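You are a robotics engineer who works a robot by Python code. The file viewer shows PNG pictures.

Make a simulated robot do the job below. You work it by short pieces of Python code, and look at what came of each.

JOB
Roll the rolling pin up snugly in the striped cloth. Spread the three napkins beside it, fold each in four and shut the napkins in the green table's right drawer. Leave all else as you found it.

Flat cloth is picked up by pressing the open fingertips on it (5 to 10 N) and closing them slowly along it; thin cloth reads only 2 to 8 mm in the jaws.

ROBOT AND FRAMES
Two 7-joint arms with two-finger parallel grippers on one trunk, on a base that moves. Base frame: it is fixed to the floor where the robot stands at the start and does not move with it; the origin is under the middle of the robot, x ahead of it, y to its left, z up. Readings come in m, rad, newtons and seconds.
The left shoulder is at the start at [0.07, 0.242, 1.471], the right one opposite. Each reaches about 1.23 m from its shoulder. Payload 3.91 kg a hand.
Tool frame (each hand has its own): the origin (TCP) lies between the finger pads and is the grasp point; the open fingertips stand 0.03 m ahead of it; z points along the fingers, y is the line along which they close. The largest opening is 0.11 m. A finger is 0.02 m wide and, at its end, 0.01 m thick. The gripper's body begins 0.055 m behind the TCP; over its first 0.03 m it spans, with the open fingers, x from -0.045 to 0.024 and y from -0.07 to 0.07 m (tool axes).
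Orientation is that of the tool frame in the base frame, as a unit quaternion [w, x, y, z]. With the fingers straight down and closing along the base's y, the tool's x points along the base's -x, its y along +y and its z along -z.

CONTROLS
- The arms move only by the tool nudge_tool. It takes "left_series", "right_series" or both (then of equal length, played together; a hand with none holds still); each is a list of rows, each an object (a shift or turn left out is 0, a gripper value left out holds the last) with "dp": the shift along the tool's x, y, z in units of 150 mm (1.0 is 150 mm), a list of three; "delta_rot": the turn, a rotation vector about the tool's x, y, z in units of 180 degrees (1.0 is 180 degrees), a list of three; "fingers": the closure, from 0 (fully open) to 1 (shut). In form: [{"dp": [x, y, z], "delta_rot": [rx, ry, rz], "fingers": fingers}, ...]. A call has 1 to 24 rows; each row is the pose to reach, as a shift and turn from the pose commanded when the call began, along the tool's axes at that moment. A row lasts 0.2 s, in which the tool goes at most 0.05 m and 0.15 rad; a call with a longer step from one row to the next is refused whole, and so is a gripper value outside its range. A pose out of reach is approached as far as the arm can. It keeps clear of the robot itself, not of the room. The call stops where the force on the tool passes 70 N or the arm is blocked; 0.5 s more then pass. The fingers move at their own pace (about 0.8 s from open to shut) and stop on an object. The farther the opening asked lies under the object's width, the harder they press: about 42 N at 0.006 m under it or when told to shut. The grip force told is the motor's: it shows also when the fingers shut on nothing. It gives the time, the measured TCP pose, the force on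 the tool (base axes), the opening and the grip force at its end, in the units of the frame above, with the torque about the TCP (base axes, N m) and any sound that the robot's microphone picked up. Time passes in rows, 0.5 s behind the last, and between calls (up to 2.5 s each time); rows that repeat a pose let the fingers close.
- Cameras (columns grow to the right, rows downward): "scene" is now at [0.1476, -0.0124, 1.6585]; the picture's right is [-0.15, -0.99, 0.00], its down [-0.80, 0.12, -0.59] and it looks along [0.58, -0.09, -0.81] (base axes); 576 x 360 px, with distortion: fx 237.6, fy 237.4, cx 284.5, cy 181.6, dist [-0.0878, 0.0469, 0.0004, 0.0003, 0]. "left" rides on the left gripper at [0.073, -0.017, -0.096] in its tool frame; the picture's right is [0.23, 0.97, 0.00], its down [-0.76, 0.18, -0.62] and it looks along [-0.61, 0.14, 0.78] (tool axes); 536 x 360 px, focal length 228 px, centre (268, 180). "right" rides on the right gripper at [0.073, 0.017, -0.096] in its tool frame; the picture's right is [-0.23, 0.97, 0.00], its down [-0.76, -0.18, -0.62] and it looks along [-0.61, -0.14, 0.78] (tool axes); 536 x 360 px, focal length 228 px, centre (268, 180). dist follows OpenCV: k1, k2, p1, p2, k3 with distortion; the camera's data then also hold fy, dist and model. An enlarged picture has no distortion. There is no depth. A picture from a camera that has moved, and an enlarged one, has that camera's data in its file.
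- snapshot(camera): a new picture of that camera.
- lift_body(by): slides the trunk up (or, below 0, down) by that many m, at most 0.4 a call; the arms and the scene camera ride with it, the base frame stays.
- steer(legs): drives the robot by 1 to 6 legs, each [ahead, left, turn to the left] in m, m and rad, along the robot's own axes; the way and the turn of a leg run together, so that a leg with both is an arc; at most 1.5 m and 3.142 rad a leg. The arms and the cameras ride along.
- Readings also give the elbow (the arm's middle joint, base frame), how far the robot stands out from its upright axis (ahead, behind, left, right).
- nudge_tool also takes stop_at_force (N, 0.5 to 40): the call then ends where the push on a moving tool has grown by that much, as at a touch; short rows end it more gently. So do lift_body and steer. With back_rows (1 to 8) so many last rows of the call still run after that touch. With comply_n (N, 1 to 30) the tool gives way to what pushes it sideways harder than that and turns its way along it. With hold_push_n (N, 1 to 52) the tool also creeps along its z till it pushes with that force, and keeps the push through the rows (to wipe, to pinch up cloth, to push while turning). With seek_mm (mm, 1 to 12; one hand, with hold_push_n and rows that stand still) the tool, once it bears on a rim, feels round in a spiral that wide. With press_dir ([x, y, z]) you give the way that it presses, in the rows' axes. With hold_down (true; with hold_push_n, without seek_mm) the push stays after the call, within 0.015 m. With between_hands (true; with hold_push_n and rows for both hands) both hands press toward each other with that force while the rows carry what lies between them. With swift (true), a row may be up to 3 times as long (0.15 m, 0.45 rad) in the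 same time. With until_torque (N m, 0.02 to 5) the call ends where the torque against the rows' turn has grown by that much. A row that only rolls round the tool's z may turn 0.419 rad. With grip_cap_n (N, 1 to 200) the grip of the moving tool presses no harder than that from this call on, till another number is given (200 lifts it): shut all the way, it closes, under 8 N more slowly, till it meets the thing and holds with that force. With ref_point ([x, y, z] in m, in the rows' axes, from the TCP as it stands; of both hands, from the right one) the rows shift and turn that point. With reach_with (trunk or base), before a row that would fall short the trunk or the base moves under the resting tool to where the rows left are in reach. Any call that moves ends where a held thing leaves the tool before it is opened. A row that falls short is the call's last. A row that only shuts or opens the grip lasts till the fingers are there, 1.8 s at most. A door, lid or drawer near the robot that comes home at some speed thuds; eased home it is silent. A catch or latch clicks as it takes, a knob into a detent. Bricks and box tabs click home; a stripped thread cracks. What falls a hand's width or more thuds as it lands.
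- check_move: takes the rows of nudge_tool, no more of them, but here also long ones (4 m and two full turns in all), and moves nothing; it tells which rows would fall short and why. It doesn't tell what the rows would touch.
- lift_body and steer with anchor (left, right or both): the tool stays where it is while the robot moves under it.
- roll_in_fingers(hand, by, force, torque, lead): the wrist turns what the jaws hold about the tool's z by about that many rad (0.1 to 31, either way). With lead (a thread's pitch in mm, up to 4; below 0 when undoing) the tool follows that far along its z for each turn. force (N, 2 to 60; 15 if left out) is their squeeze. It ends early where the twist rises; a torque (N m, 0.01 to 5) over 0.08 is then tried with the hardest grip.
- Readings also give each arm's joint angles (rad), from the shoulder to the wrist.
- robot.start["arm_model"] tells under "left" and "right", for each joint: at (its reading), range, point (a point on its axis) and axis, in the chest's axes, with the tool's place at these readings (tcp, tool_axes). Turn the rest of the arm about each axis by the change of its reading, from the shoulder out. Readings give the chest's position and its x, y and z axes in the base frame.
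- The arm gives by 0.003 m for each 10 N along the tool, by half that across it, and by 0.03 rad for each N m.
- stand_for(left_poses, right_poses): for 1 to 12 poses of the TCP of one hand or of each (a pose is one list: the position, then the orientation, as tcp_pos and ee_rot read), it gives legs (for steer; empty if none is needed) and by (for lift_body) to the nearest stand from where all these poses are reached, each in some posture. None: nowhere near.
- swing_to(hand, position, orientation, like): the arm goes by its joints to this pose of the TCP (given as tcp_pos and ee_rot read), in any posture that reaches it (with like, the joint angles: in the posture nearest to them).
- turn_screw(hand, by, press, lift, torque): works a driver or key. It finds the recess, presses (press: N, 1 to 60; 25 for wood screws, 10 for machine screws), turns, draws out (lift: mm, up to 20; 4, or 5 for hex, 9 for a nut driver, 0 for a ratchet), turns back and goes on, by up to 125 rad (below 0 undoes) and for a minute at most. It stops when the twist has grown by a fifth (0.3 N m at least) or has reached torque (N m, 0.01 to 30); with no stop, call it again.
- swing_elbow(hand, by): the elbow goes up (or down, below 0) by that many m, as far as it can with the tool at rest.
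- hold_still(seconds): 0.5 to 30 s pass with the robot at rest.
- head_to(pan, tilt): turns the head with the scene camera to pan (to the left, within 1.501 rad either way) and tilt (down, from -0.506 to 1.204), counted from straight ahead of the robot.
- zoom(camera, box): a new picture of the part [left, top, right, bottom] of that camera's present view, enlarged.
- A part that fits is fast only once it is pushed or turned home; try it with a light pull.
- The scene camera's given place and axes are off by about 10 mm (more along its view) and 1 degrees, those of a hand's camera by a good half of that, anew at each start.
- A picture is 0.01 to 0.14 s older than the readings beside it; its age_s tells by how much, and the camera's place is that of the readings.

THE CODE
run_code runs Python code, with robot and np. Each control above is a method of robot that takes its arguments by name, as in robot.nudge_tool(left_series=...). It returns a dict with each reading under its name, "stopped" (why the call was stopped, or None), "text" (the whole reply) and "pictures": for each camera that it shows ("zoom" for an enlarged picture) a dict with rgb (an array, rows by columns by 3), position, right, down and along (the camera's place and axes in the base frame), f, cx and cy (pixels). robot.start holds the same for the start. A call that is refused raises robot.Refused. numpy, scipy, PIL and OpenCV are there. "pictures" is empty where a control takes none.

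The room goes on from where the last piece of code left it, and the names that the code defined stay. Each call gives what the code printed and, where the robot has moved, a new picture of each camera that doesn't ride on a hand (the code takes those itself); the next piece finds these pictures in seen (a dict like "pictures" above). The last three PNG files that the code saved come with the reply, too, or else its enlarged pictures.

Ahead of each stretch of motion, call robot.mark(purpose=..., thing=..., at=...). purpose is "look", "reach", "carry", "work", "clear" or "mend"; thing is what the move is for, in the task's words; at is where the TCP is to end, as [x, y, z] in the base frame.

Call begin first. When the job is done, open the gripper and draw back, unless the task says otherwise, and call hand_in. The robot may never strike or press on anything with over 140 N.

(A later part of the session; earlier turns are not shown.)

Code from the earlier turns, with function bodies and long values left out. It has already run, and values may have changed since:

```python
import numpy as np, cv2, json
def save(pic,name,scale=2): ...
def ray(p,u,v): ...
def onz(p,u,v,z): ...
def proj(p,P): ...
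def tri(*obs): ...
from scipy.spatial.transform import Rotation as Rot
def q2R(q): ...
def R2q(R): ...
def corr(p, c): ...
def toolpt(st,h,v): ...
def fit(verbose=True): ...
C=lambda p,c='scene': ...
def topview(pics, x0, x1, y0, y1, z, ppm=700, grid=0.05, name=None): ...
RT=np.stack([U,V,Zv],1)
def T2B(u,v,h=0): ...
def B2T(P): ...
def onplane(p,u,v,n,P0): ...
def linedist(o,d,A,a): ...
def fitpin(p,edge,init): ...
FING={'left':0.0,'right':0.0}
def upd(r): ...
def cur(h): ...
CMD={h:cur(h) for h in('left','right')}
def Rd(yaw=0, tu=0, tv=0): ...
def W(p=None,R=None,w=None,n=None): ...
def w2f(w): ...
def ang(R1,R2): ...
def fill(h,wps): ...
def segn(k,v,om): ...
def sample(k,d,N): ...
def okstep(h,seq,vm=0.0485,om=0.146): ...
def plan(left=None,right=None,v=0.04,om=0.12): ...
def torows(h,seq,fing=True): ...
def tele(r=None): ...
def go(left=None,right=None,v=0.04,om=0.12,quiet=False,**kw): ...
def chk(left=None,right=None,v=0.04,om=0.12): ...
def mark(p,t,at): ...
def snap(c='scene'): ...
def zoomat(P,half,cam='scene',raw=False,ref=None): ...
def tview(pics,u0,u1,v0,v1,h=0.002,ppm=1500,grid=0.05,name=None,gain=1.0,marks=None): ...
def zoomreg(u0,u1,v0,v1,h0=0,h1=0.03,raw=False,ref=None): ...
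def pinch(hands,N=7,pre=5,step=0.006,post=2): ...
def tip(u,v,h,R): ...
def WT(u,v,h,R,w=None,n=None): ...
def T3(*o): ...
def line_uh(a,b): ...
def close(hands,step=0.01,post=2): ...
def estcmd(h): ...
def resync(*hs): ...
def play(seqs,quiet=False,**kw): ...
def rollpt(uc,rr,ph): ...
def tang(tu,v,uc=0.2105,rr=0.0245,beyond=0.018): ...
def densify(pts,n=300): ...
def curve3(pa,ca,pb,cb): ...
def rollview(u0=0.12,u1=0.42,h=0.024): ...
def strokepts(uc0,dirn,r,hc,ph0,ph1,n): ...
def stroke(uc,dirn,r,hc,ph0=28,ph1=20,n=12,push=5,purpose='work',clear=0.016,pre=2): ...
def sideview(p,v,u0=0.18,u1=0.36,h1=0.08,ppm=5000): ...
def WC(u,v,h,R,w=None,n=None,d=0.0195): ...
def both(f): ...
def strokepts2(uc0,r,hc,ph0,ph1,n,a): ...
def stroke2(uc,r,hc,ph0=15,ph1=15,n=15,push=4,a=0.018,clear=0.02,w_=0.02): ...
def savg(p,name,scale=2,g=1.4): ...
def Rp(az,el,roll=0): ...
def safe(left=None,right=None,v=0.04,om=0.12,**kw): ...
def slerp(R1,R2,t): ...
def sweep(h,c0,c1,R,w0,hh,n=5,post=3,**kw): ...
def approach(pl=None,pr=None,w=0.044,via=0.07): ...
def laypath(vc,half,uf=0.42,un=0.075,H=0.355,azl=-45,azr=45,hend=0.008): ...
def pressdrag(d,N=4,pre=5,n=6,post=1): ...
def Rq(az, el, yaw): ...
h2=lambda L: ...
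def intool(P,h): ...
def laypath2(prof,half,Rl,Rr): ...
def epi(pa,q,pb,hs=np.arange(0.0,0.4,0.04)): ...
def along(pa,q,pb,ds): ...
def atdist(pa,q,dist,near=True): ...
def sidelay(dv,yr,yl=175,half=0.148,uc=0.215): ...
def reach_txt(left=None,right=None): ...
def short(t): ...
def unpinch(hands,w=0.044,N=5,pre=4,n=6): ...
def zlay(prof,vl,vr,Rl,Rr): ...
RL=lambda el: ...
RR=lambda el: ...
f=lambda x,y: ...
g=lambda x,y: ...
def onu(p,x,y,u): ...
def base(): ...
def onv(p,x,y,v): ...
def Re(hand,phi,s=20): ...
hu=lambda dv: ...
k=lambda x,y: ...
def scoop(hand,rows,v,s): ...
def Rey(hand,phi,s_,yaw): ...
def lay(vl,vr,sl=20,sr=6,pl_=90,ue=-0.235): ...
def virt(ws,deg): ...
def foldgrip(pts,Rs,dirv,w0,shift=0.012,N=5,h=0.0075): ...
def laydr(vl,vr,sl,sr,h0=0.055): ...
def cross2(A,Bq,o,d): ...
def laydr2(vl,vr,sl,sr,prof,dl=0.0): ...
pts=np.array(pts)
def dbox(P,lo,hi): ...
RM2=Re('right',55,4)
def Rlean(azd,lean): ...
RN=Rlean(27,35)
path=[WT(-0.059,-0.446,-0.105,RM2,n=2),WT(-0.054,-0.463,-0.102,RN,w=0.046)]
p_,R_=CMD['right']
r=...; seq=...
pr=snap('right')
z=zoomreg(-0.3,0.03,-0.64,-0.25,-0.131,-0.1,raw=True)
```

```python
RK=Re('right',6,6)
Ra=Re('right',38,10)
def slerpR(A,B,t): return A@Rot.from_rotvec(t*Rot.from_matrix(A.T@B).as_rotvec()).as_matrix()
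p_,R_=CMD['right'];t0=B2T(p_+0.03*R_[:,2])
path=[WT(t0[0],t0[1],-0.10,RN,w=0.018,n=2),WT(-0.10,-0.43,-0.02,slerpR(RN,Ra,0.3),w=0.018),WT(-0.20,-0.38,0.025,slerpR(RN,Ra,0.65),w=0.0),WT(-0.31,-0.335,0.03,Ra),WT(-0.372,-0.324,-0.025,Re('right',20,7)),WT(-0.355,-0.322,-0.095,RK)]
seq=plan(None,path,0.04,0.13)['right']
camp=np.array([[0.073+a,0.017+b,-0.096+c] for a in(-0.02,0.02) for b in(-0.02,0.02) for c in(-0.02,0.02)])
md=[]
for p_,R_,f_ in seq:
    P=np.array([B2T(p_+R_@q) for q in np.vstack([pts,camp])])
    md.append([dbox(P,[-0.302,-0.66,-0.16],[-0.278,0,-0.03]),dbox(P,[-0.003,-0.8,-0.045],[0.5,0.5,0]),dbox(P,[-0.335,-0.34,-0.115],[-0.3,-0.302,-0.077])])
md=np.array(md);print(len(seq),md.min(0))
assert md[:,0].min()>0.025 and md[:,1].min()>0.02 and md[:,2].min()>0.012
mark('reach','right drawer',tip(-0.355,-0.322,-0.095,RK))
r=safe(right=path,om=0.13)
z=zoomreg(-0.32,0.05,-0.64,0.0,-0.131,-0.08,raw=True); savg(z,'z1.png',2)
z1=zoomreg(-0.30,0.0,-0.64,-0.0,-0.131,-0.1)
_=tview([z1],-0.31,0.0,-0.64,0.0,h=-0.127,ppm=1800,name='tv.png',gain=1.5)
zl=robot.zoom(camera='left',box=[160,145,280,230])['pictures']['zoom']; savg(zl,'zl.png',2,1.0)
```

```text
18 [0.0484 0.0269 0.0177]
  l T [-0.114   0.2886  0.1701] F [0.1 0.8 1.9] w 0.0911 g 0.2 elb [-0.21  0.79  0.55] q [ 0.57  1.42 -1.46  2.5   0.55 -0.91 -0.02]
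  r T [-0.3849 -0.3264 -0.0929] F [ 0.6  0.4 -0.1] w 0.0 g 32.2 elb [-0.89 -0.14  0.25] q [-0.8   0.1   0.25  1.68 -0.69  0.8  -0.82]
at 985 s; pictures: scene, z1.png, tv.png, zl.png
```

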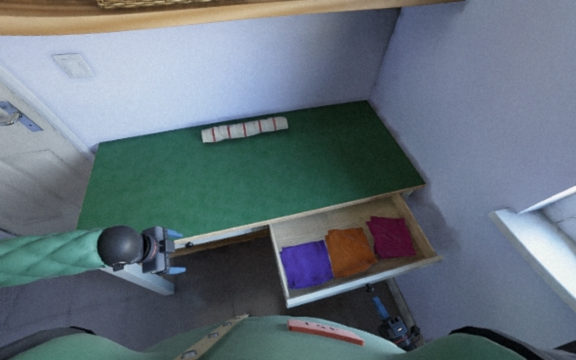

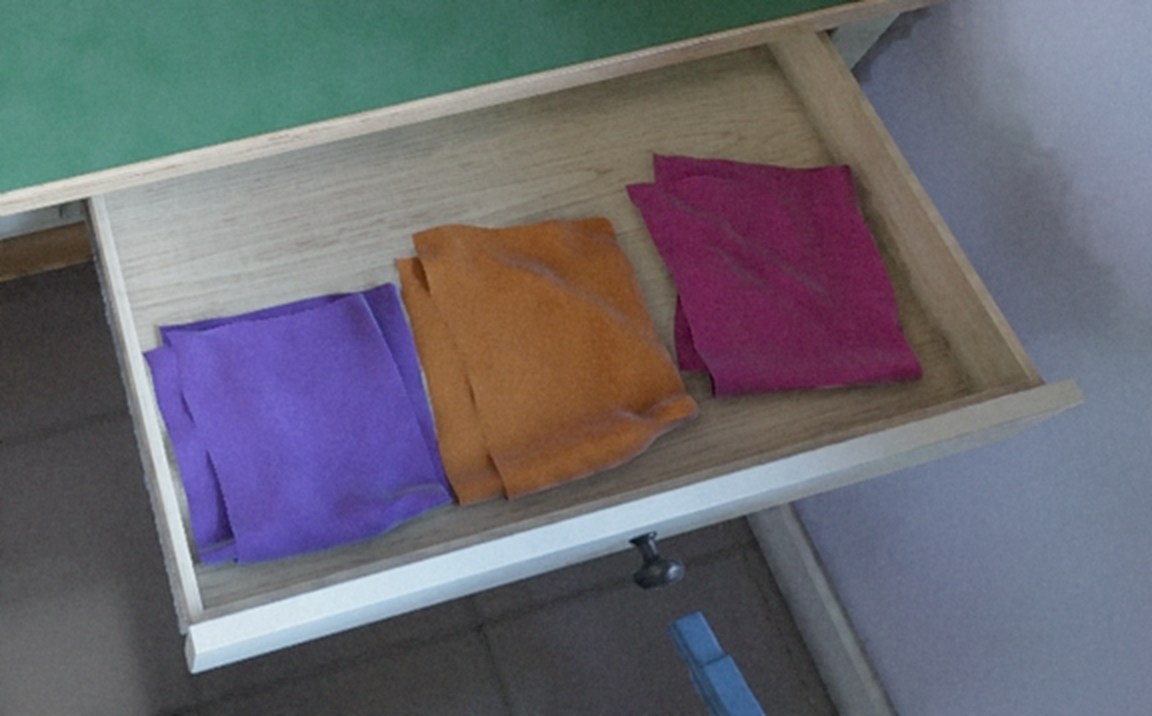

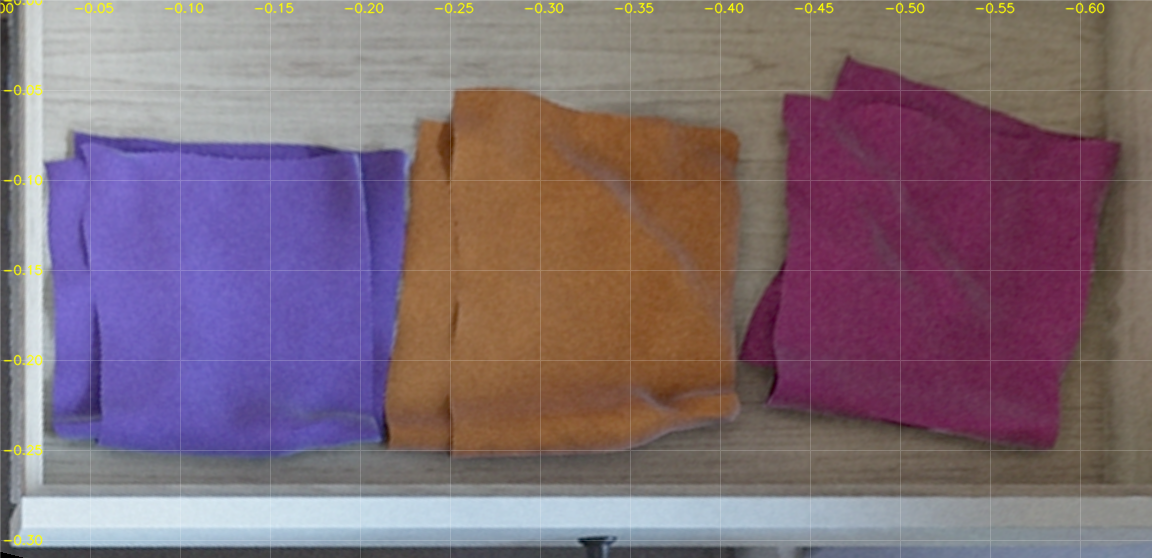

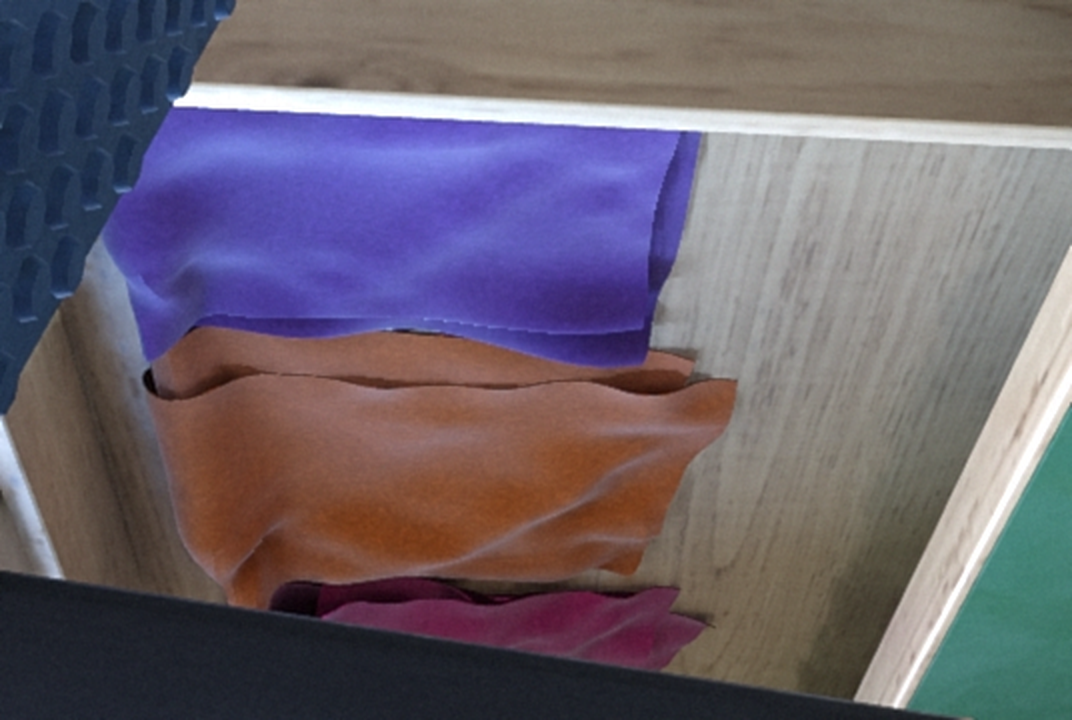

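```python
chk(right=[WT(0.012,-0.321,-0.096,RK)],v=0.025)
p0,R0=CMD['right'];p1=tip(-0.018,-0.321,-0.096,RK)
L=np.linalg.norm(p1-p0)
steps=np.array([0.008,0.008,0.008,0.010,0.014,0.019,0.024,0.027,0.027,0.027,0.027,0.027,0.027,0.025,0.021,0.017,0.012,0.008]);ts=np.cumsum(steps)/steps.sum()
seq=[(p0+(p1-p0)*t,RK,1.0) for t in ts]
t=robot.check_move(right_series=torows('right',seq))['text'];print(t)
assert 'every row is in reach' in t
mark('work','right drawer',tip(0.005,-0.321,-0.096,RK))
r=play({'right':seq})
if not r['stopped']:
    r=go(right=[WT(0.016,-0.321,-0.096,RK,n=8)],stop_at_force=12)
print(r['text'][-900:])
p_,R_=CMD['right']; print('tip',np.round(B2T(p_+0.03*R_[:,2]),4))
pr=snap('right'); savg(pr,'r.png',2)
pl=snap('left'); savg(pl,'l.png',2)
```

```text
15 rows; every row is in reach
every row is in reach
  l T [-0.1138  0.2885  0.1701] F [0.2 0.9 2. ] w 0.0911 g 0.0 elb [-0.21  0.79  0.56] q [ 0.56  1.42 -1.46  2.51  0.54 -0.91 -0.01]
  r T [-0.0489 -0.3233 -0.0933] F [-2.2 -1.3  0.5] w 0.0 g 32.6 elb [-0.68 -0.23  0.13] q [-0.32  0.17 -0.    1.54 -0.81  0.43 -0.66]
  l T [-0.1133  0.2883  0.17  ] F [0.2 0.9 2. ] w 0.0911 g 0.0 elb [-0.21  0.79  0.55] q [ 0.56  1.42 -1.46  2.51  0.54 -0.91 -0.01]
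  r T [-0.0263 -0.3237 -0.0934] F [-1.4  0.6  0.3] w 0.0 g 32.5 elb [-0.66 -0.23  0.13] q [-0.29  0.17 -0.02  1.52 -0.81  0.41 -0.65]
  STOPPED: stopped in row 7 (right hand): the force on the tool changed by as much as was asked; the commanded pose now lies on the row's line, as far along as the tool got
   heard click
, 1.376]
right_tcp_pos: [0.8434, -0.052, 0.7279]
right_ee_rot: [-0.533, 0.586, -0.456, 0.406]
right_contact_force: [-1.5, 0.4, 0.3]
right_wrist_torque: [-0.01, -0.05, -0.07]
right_gripper_width: 0.0
right_grasp_force: 32.5
right_joint angles: [-0.286, 0.173, -0.024, 1.517, -0.812, 0.414, -0.654]
right_elbow: [0.203, -0.056, 0.952]
right joints allow a turn about the tool's z of: [5.061, -2.094]
trunk travel left (down, up): [-0.919, 0.021]
robot x, y, heading: [0.2779, 0.2717, -0.101]
stands out: [0.62, 0.27, 0.86, 0.4]
chest position: [0.2863, 0.2753, 1.4727]
chest axes: [[0.9949, -0.1005, -0.0035], [0.1005, 0.9949, -0.0024], [0.0037, 0.002, 1.0]]
head pan, tilt: [-0.002, 0.979]
heard: click
stops so far: 1, the hardest at 83 N
stopped in row 7 (right hand): the force on the tool changed by as much as was asked; the commanded pose now lies on the row's line, as far along as the tool got
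tip [ 0.0038 -0.3205 -0.0965]
at 991 s; pictures: scene, r.png, l.png
```

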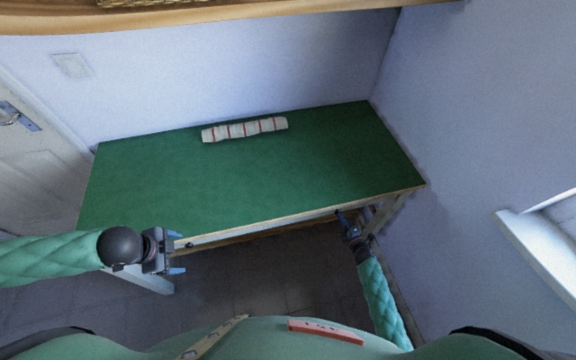

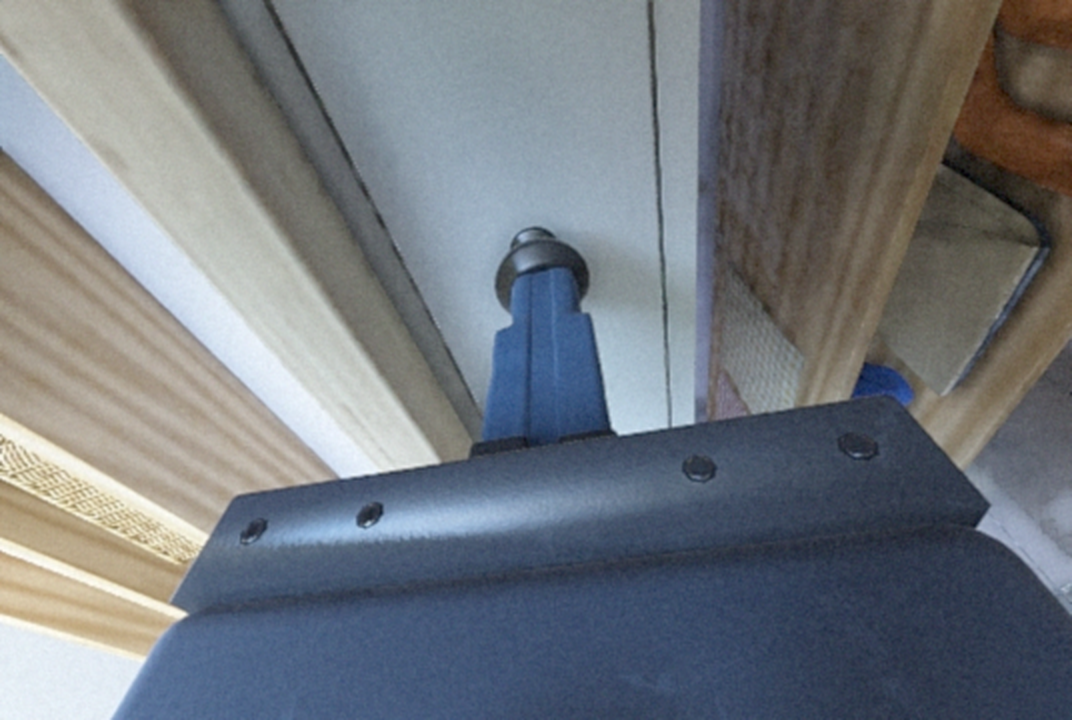

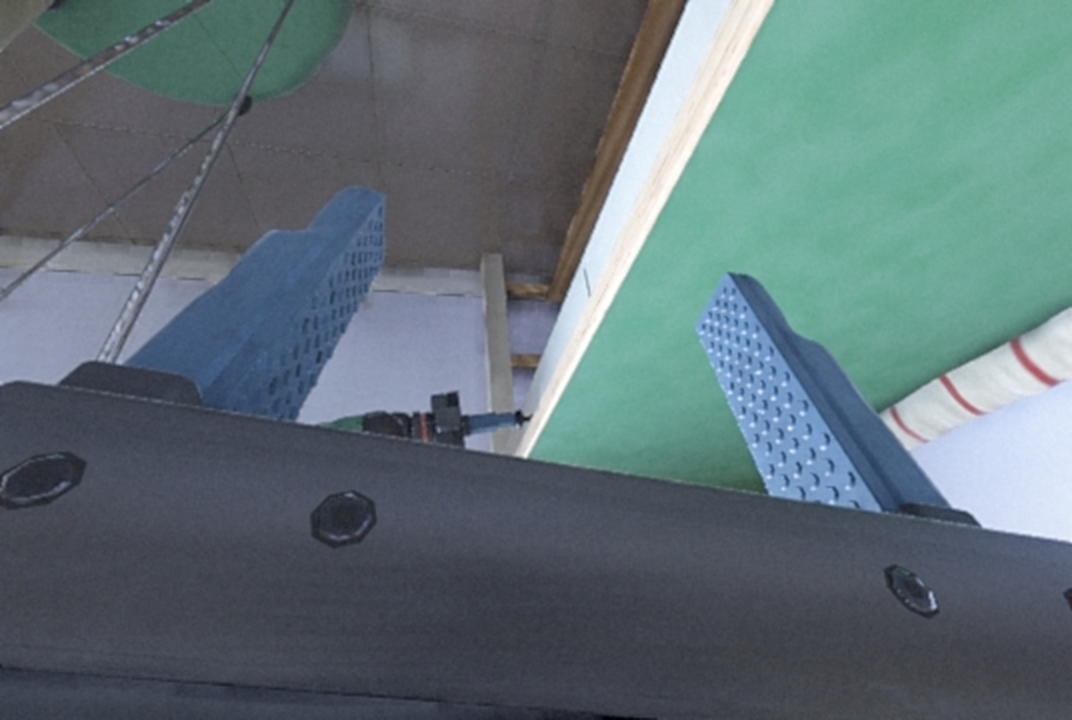

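```python
mark('clear','right drawer',tip(-0.16,-0.325,-0.05,RK))
r=safe(right=[WT(-0.05,-0.321,-0.094,RK,w=0.01),WT(-0.16,-0.325,-0.05,RK,w=0.11,n=4)])
pr=snap('right'); savg(pr,'r.png',2)
z=zoomreg(0.40,0.6,-0.3,0.35,0,0.07,raw=True); savg(z,'z1.png',2)
z=zoomreg(-0.05,0.1,-0.7,0.5,-0.17,0.0,raw=True); savg(z,'z2.png',2)
```

```text
l T [-0.114   0.2885  0.1701] F [0.4 0.6 2. ] w 0.0911 g 0.1 elb [-0.21  0.79  0.55] q [ 0.57  1.42 -1.46  2.5   0.54 -0.91 -0.02]
  r T [-0.1901 -0.328  -0.0459] F [ 0.4  0.4 -0.2] w 0.1094 g 0.0 elb [-0.81 -0.22  0.19] q [-0.59  0.21  0.07  1.77 -0.76  0.46 -0.66]
at 993 s; pictures: scene, r.png, z1.png, z2.png
```

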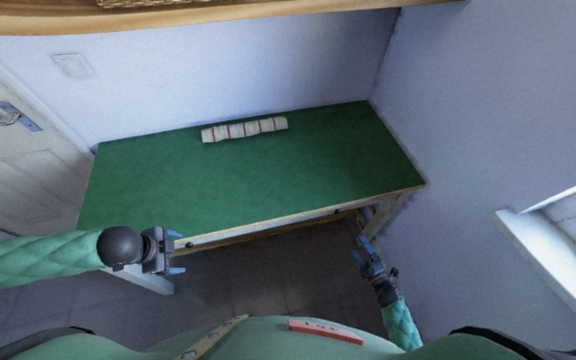

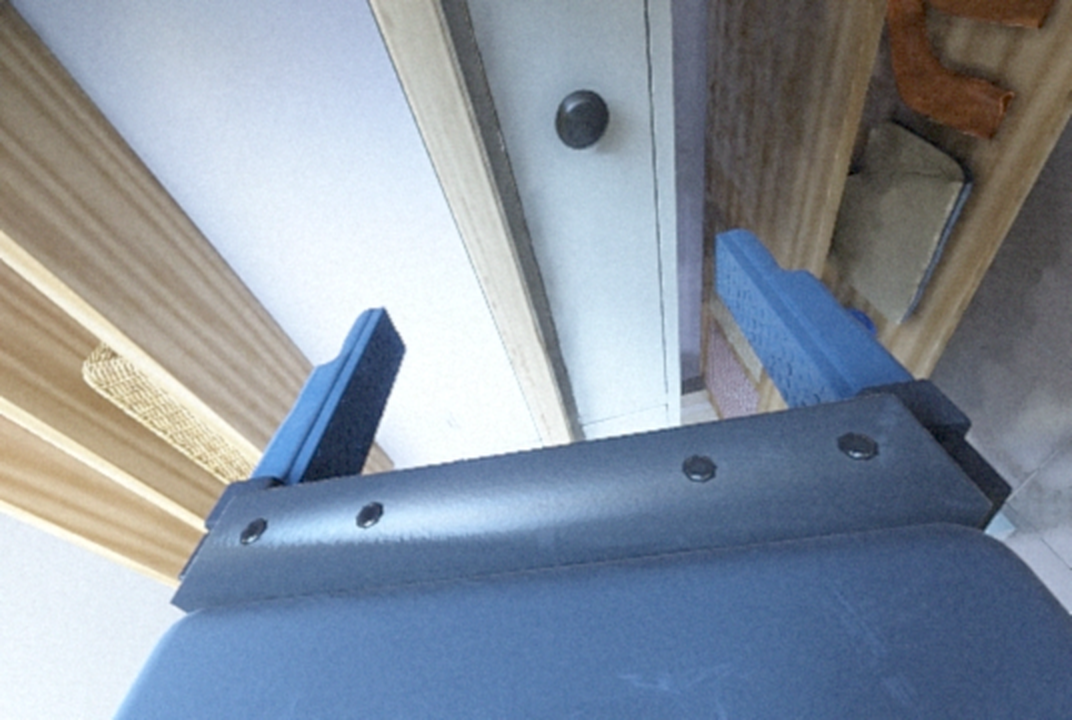

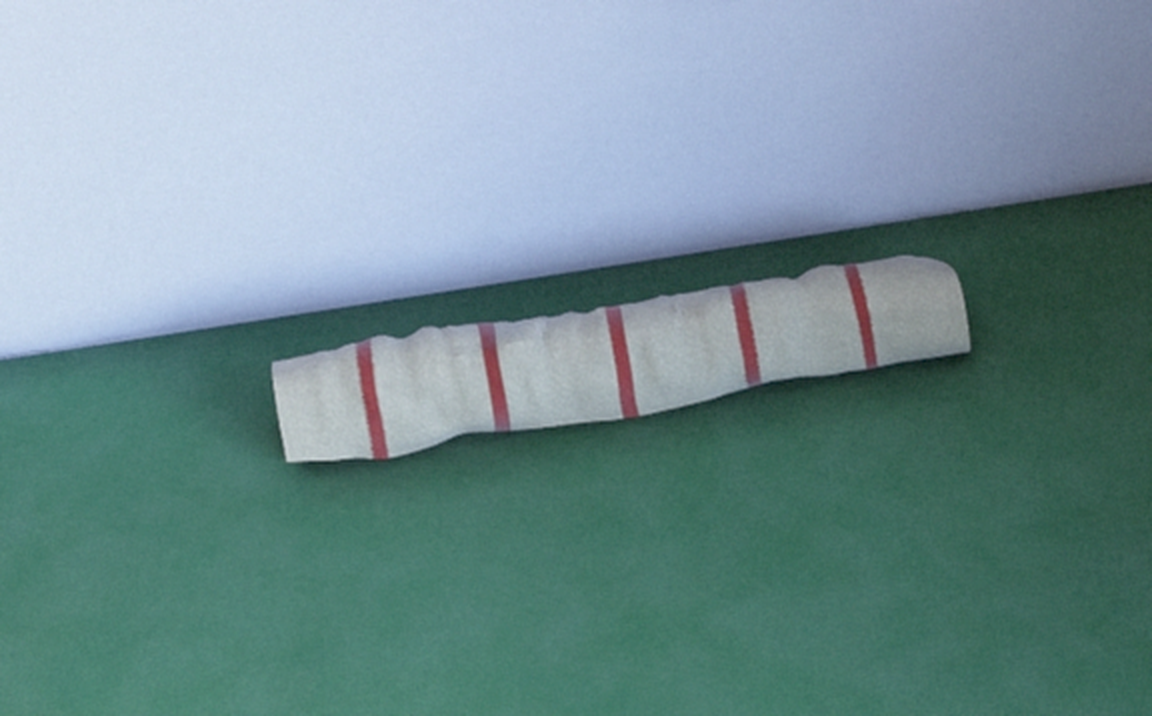

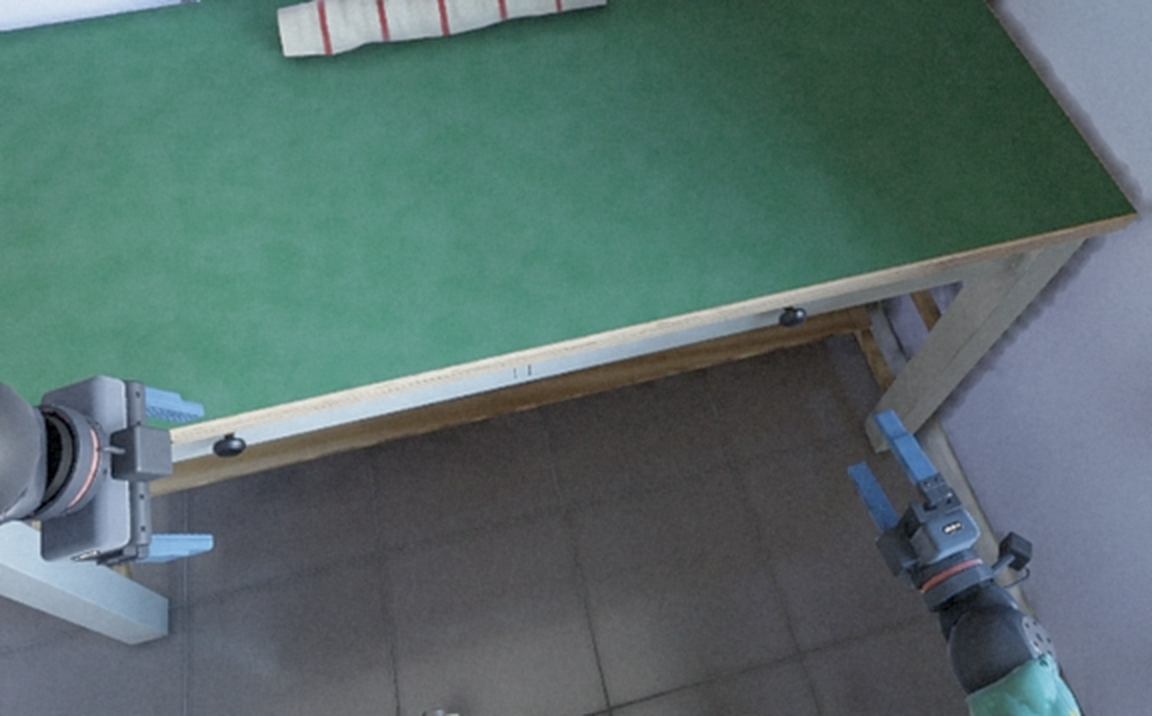

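Request:
hand_in()

```text
Handed in.
```

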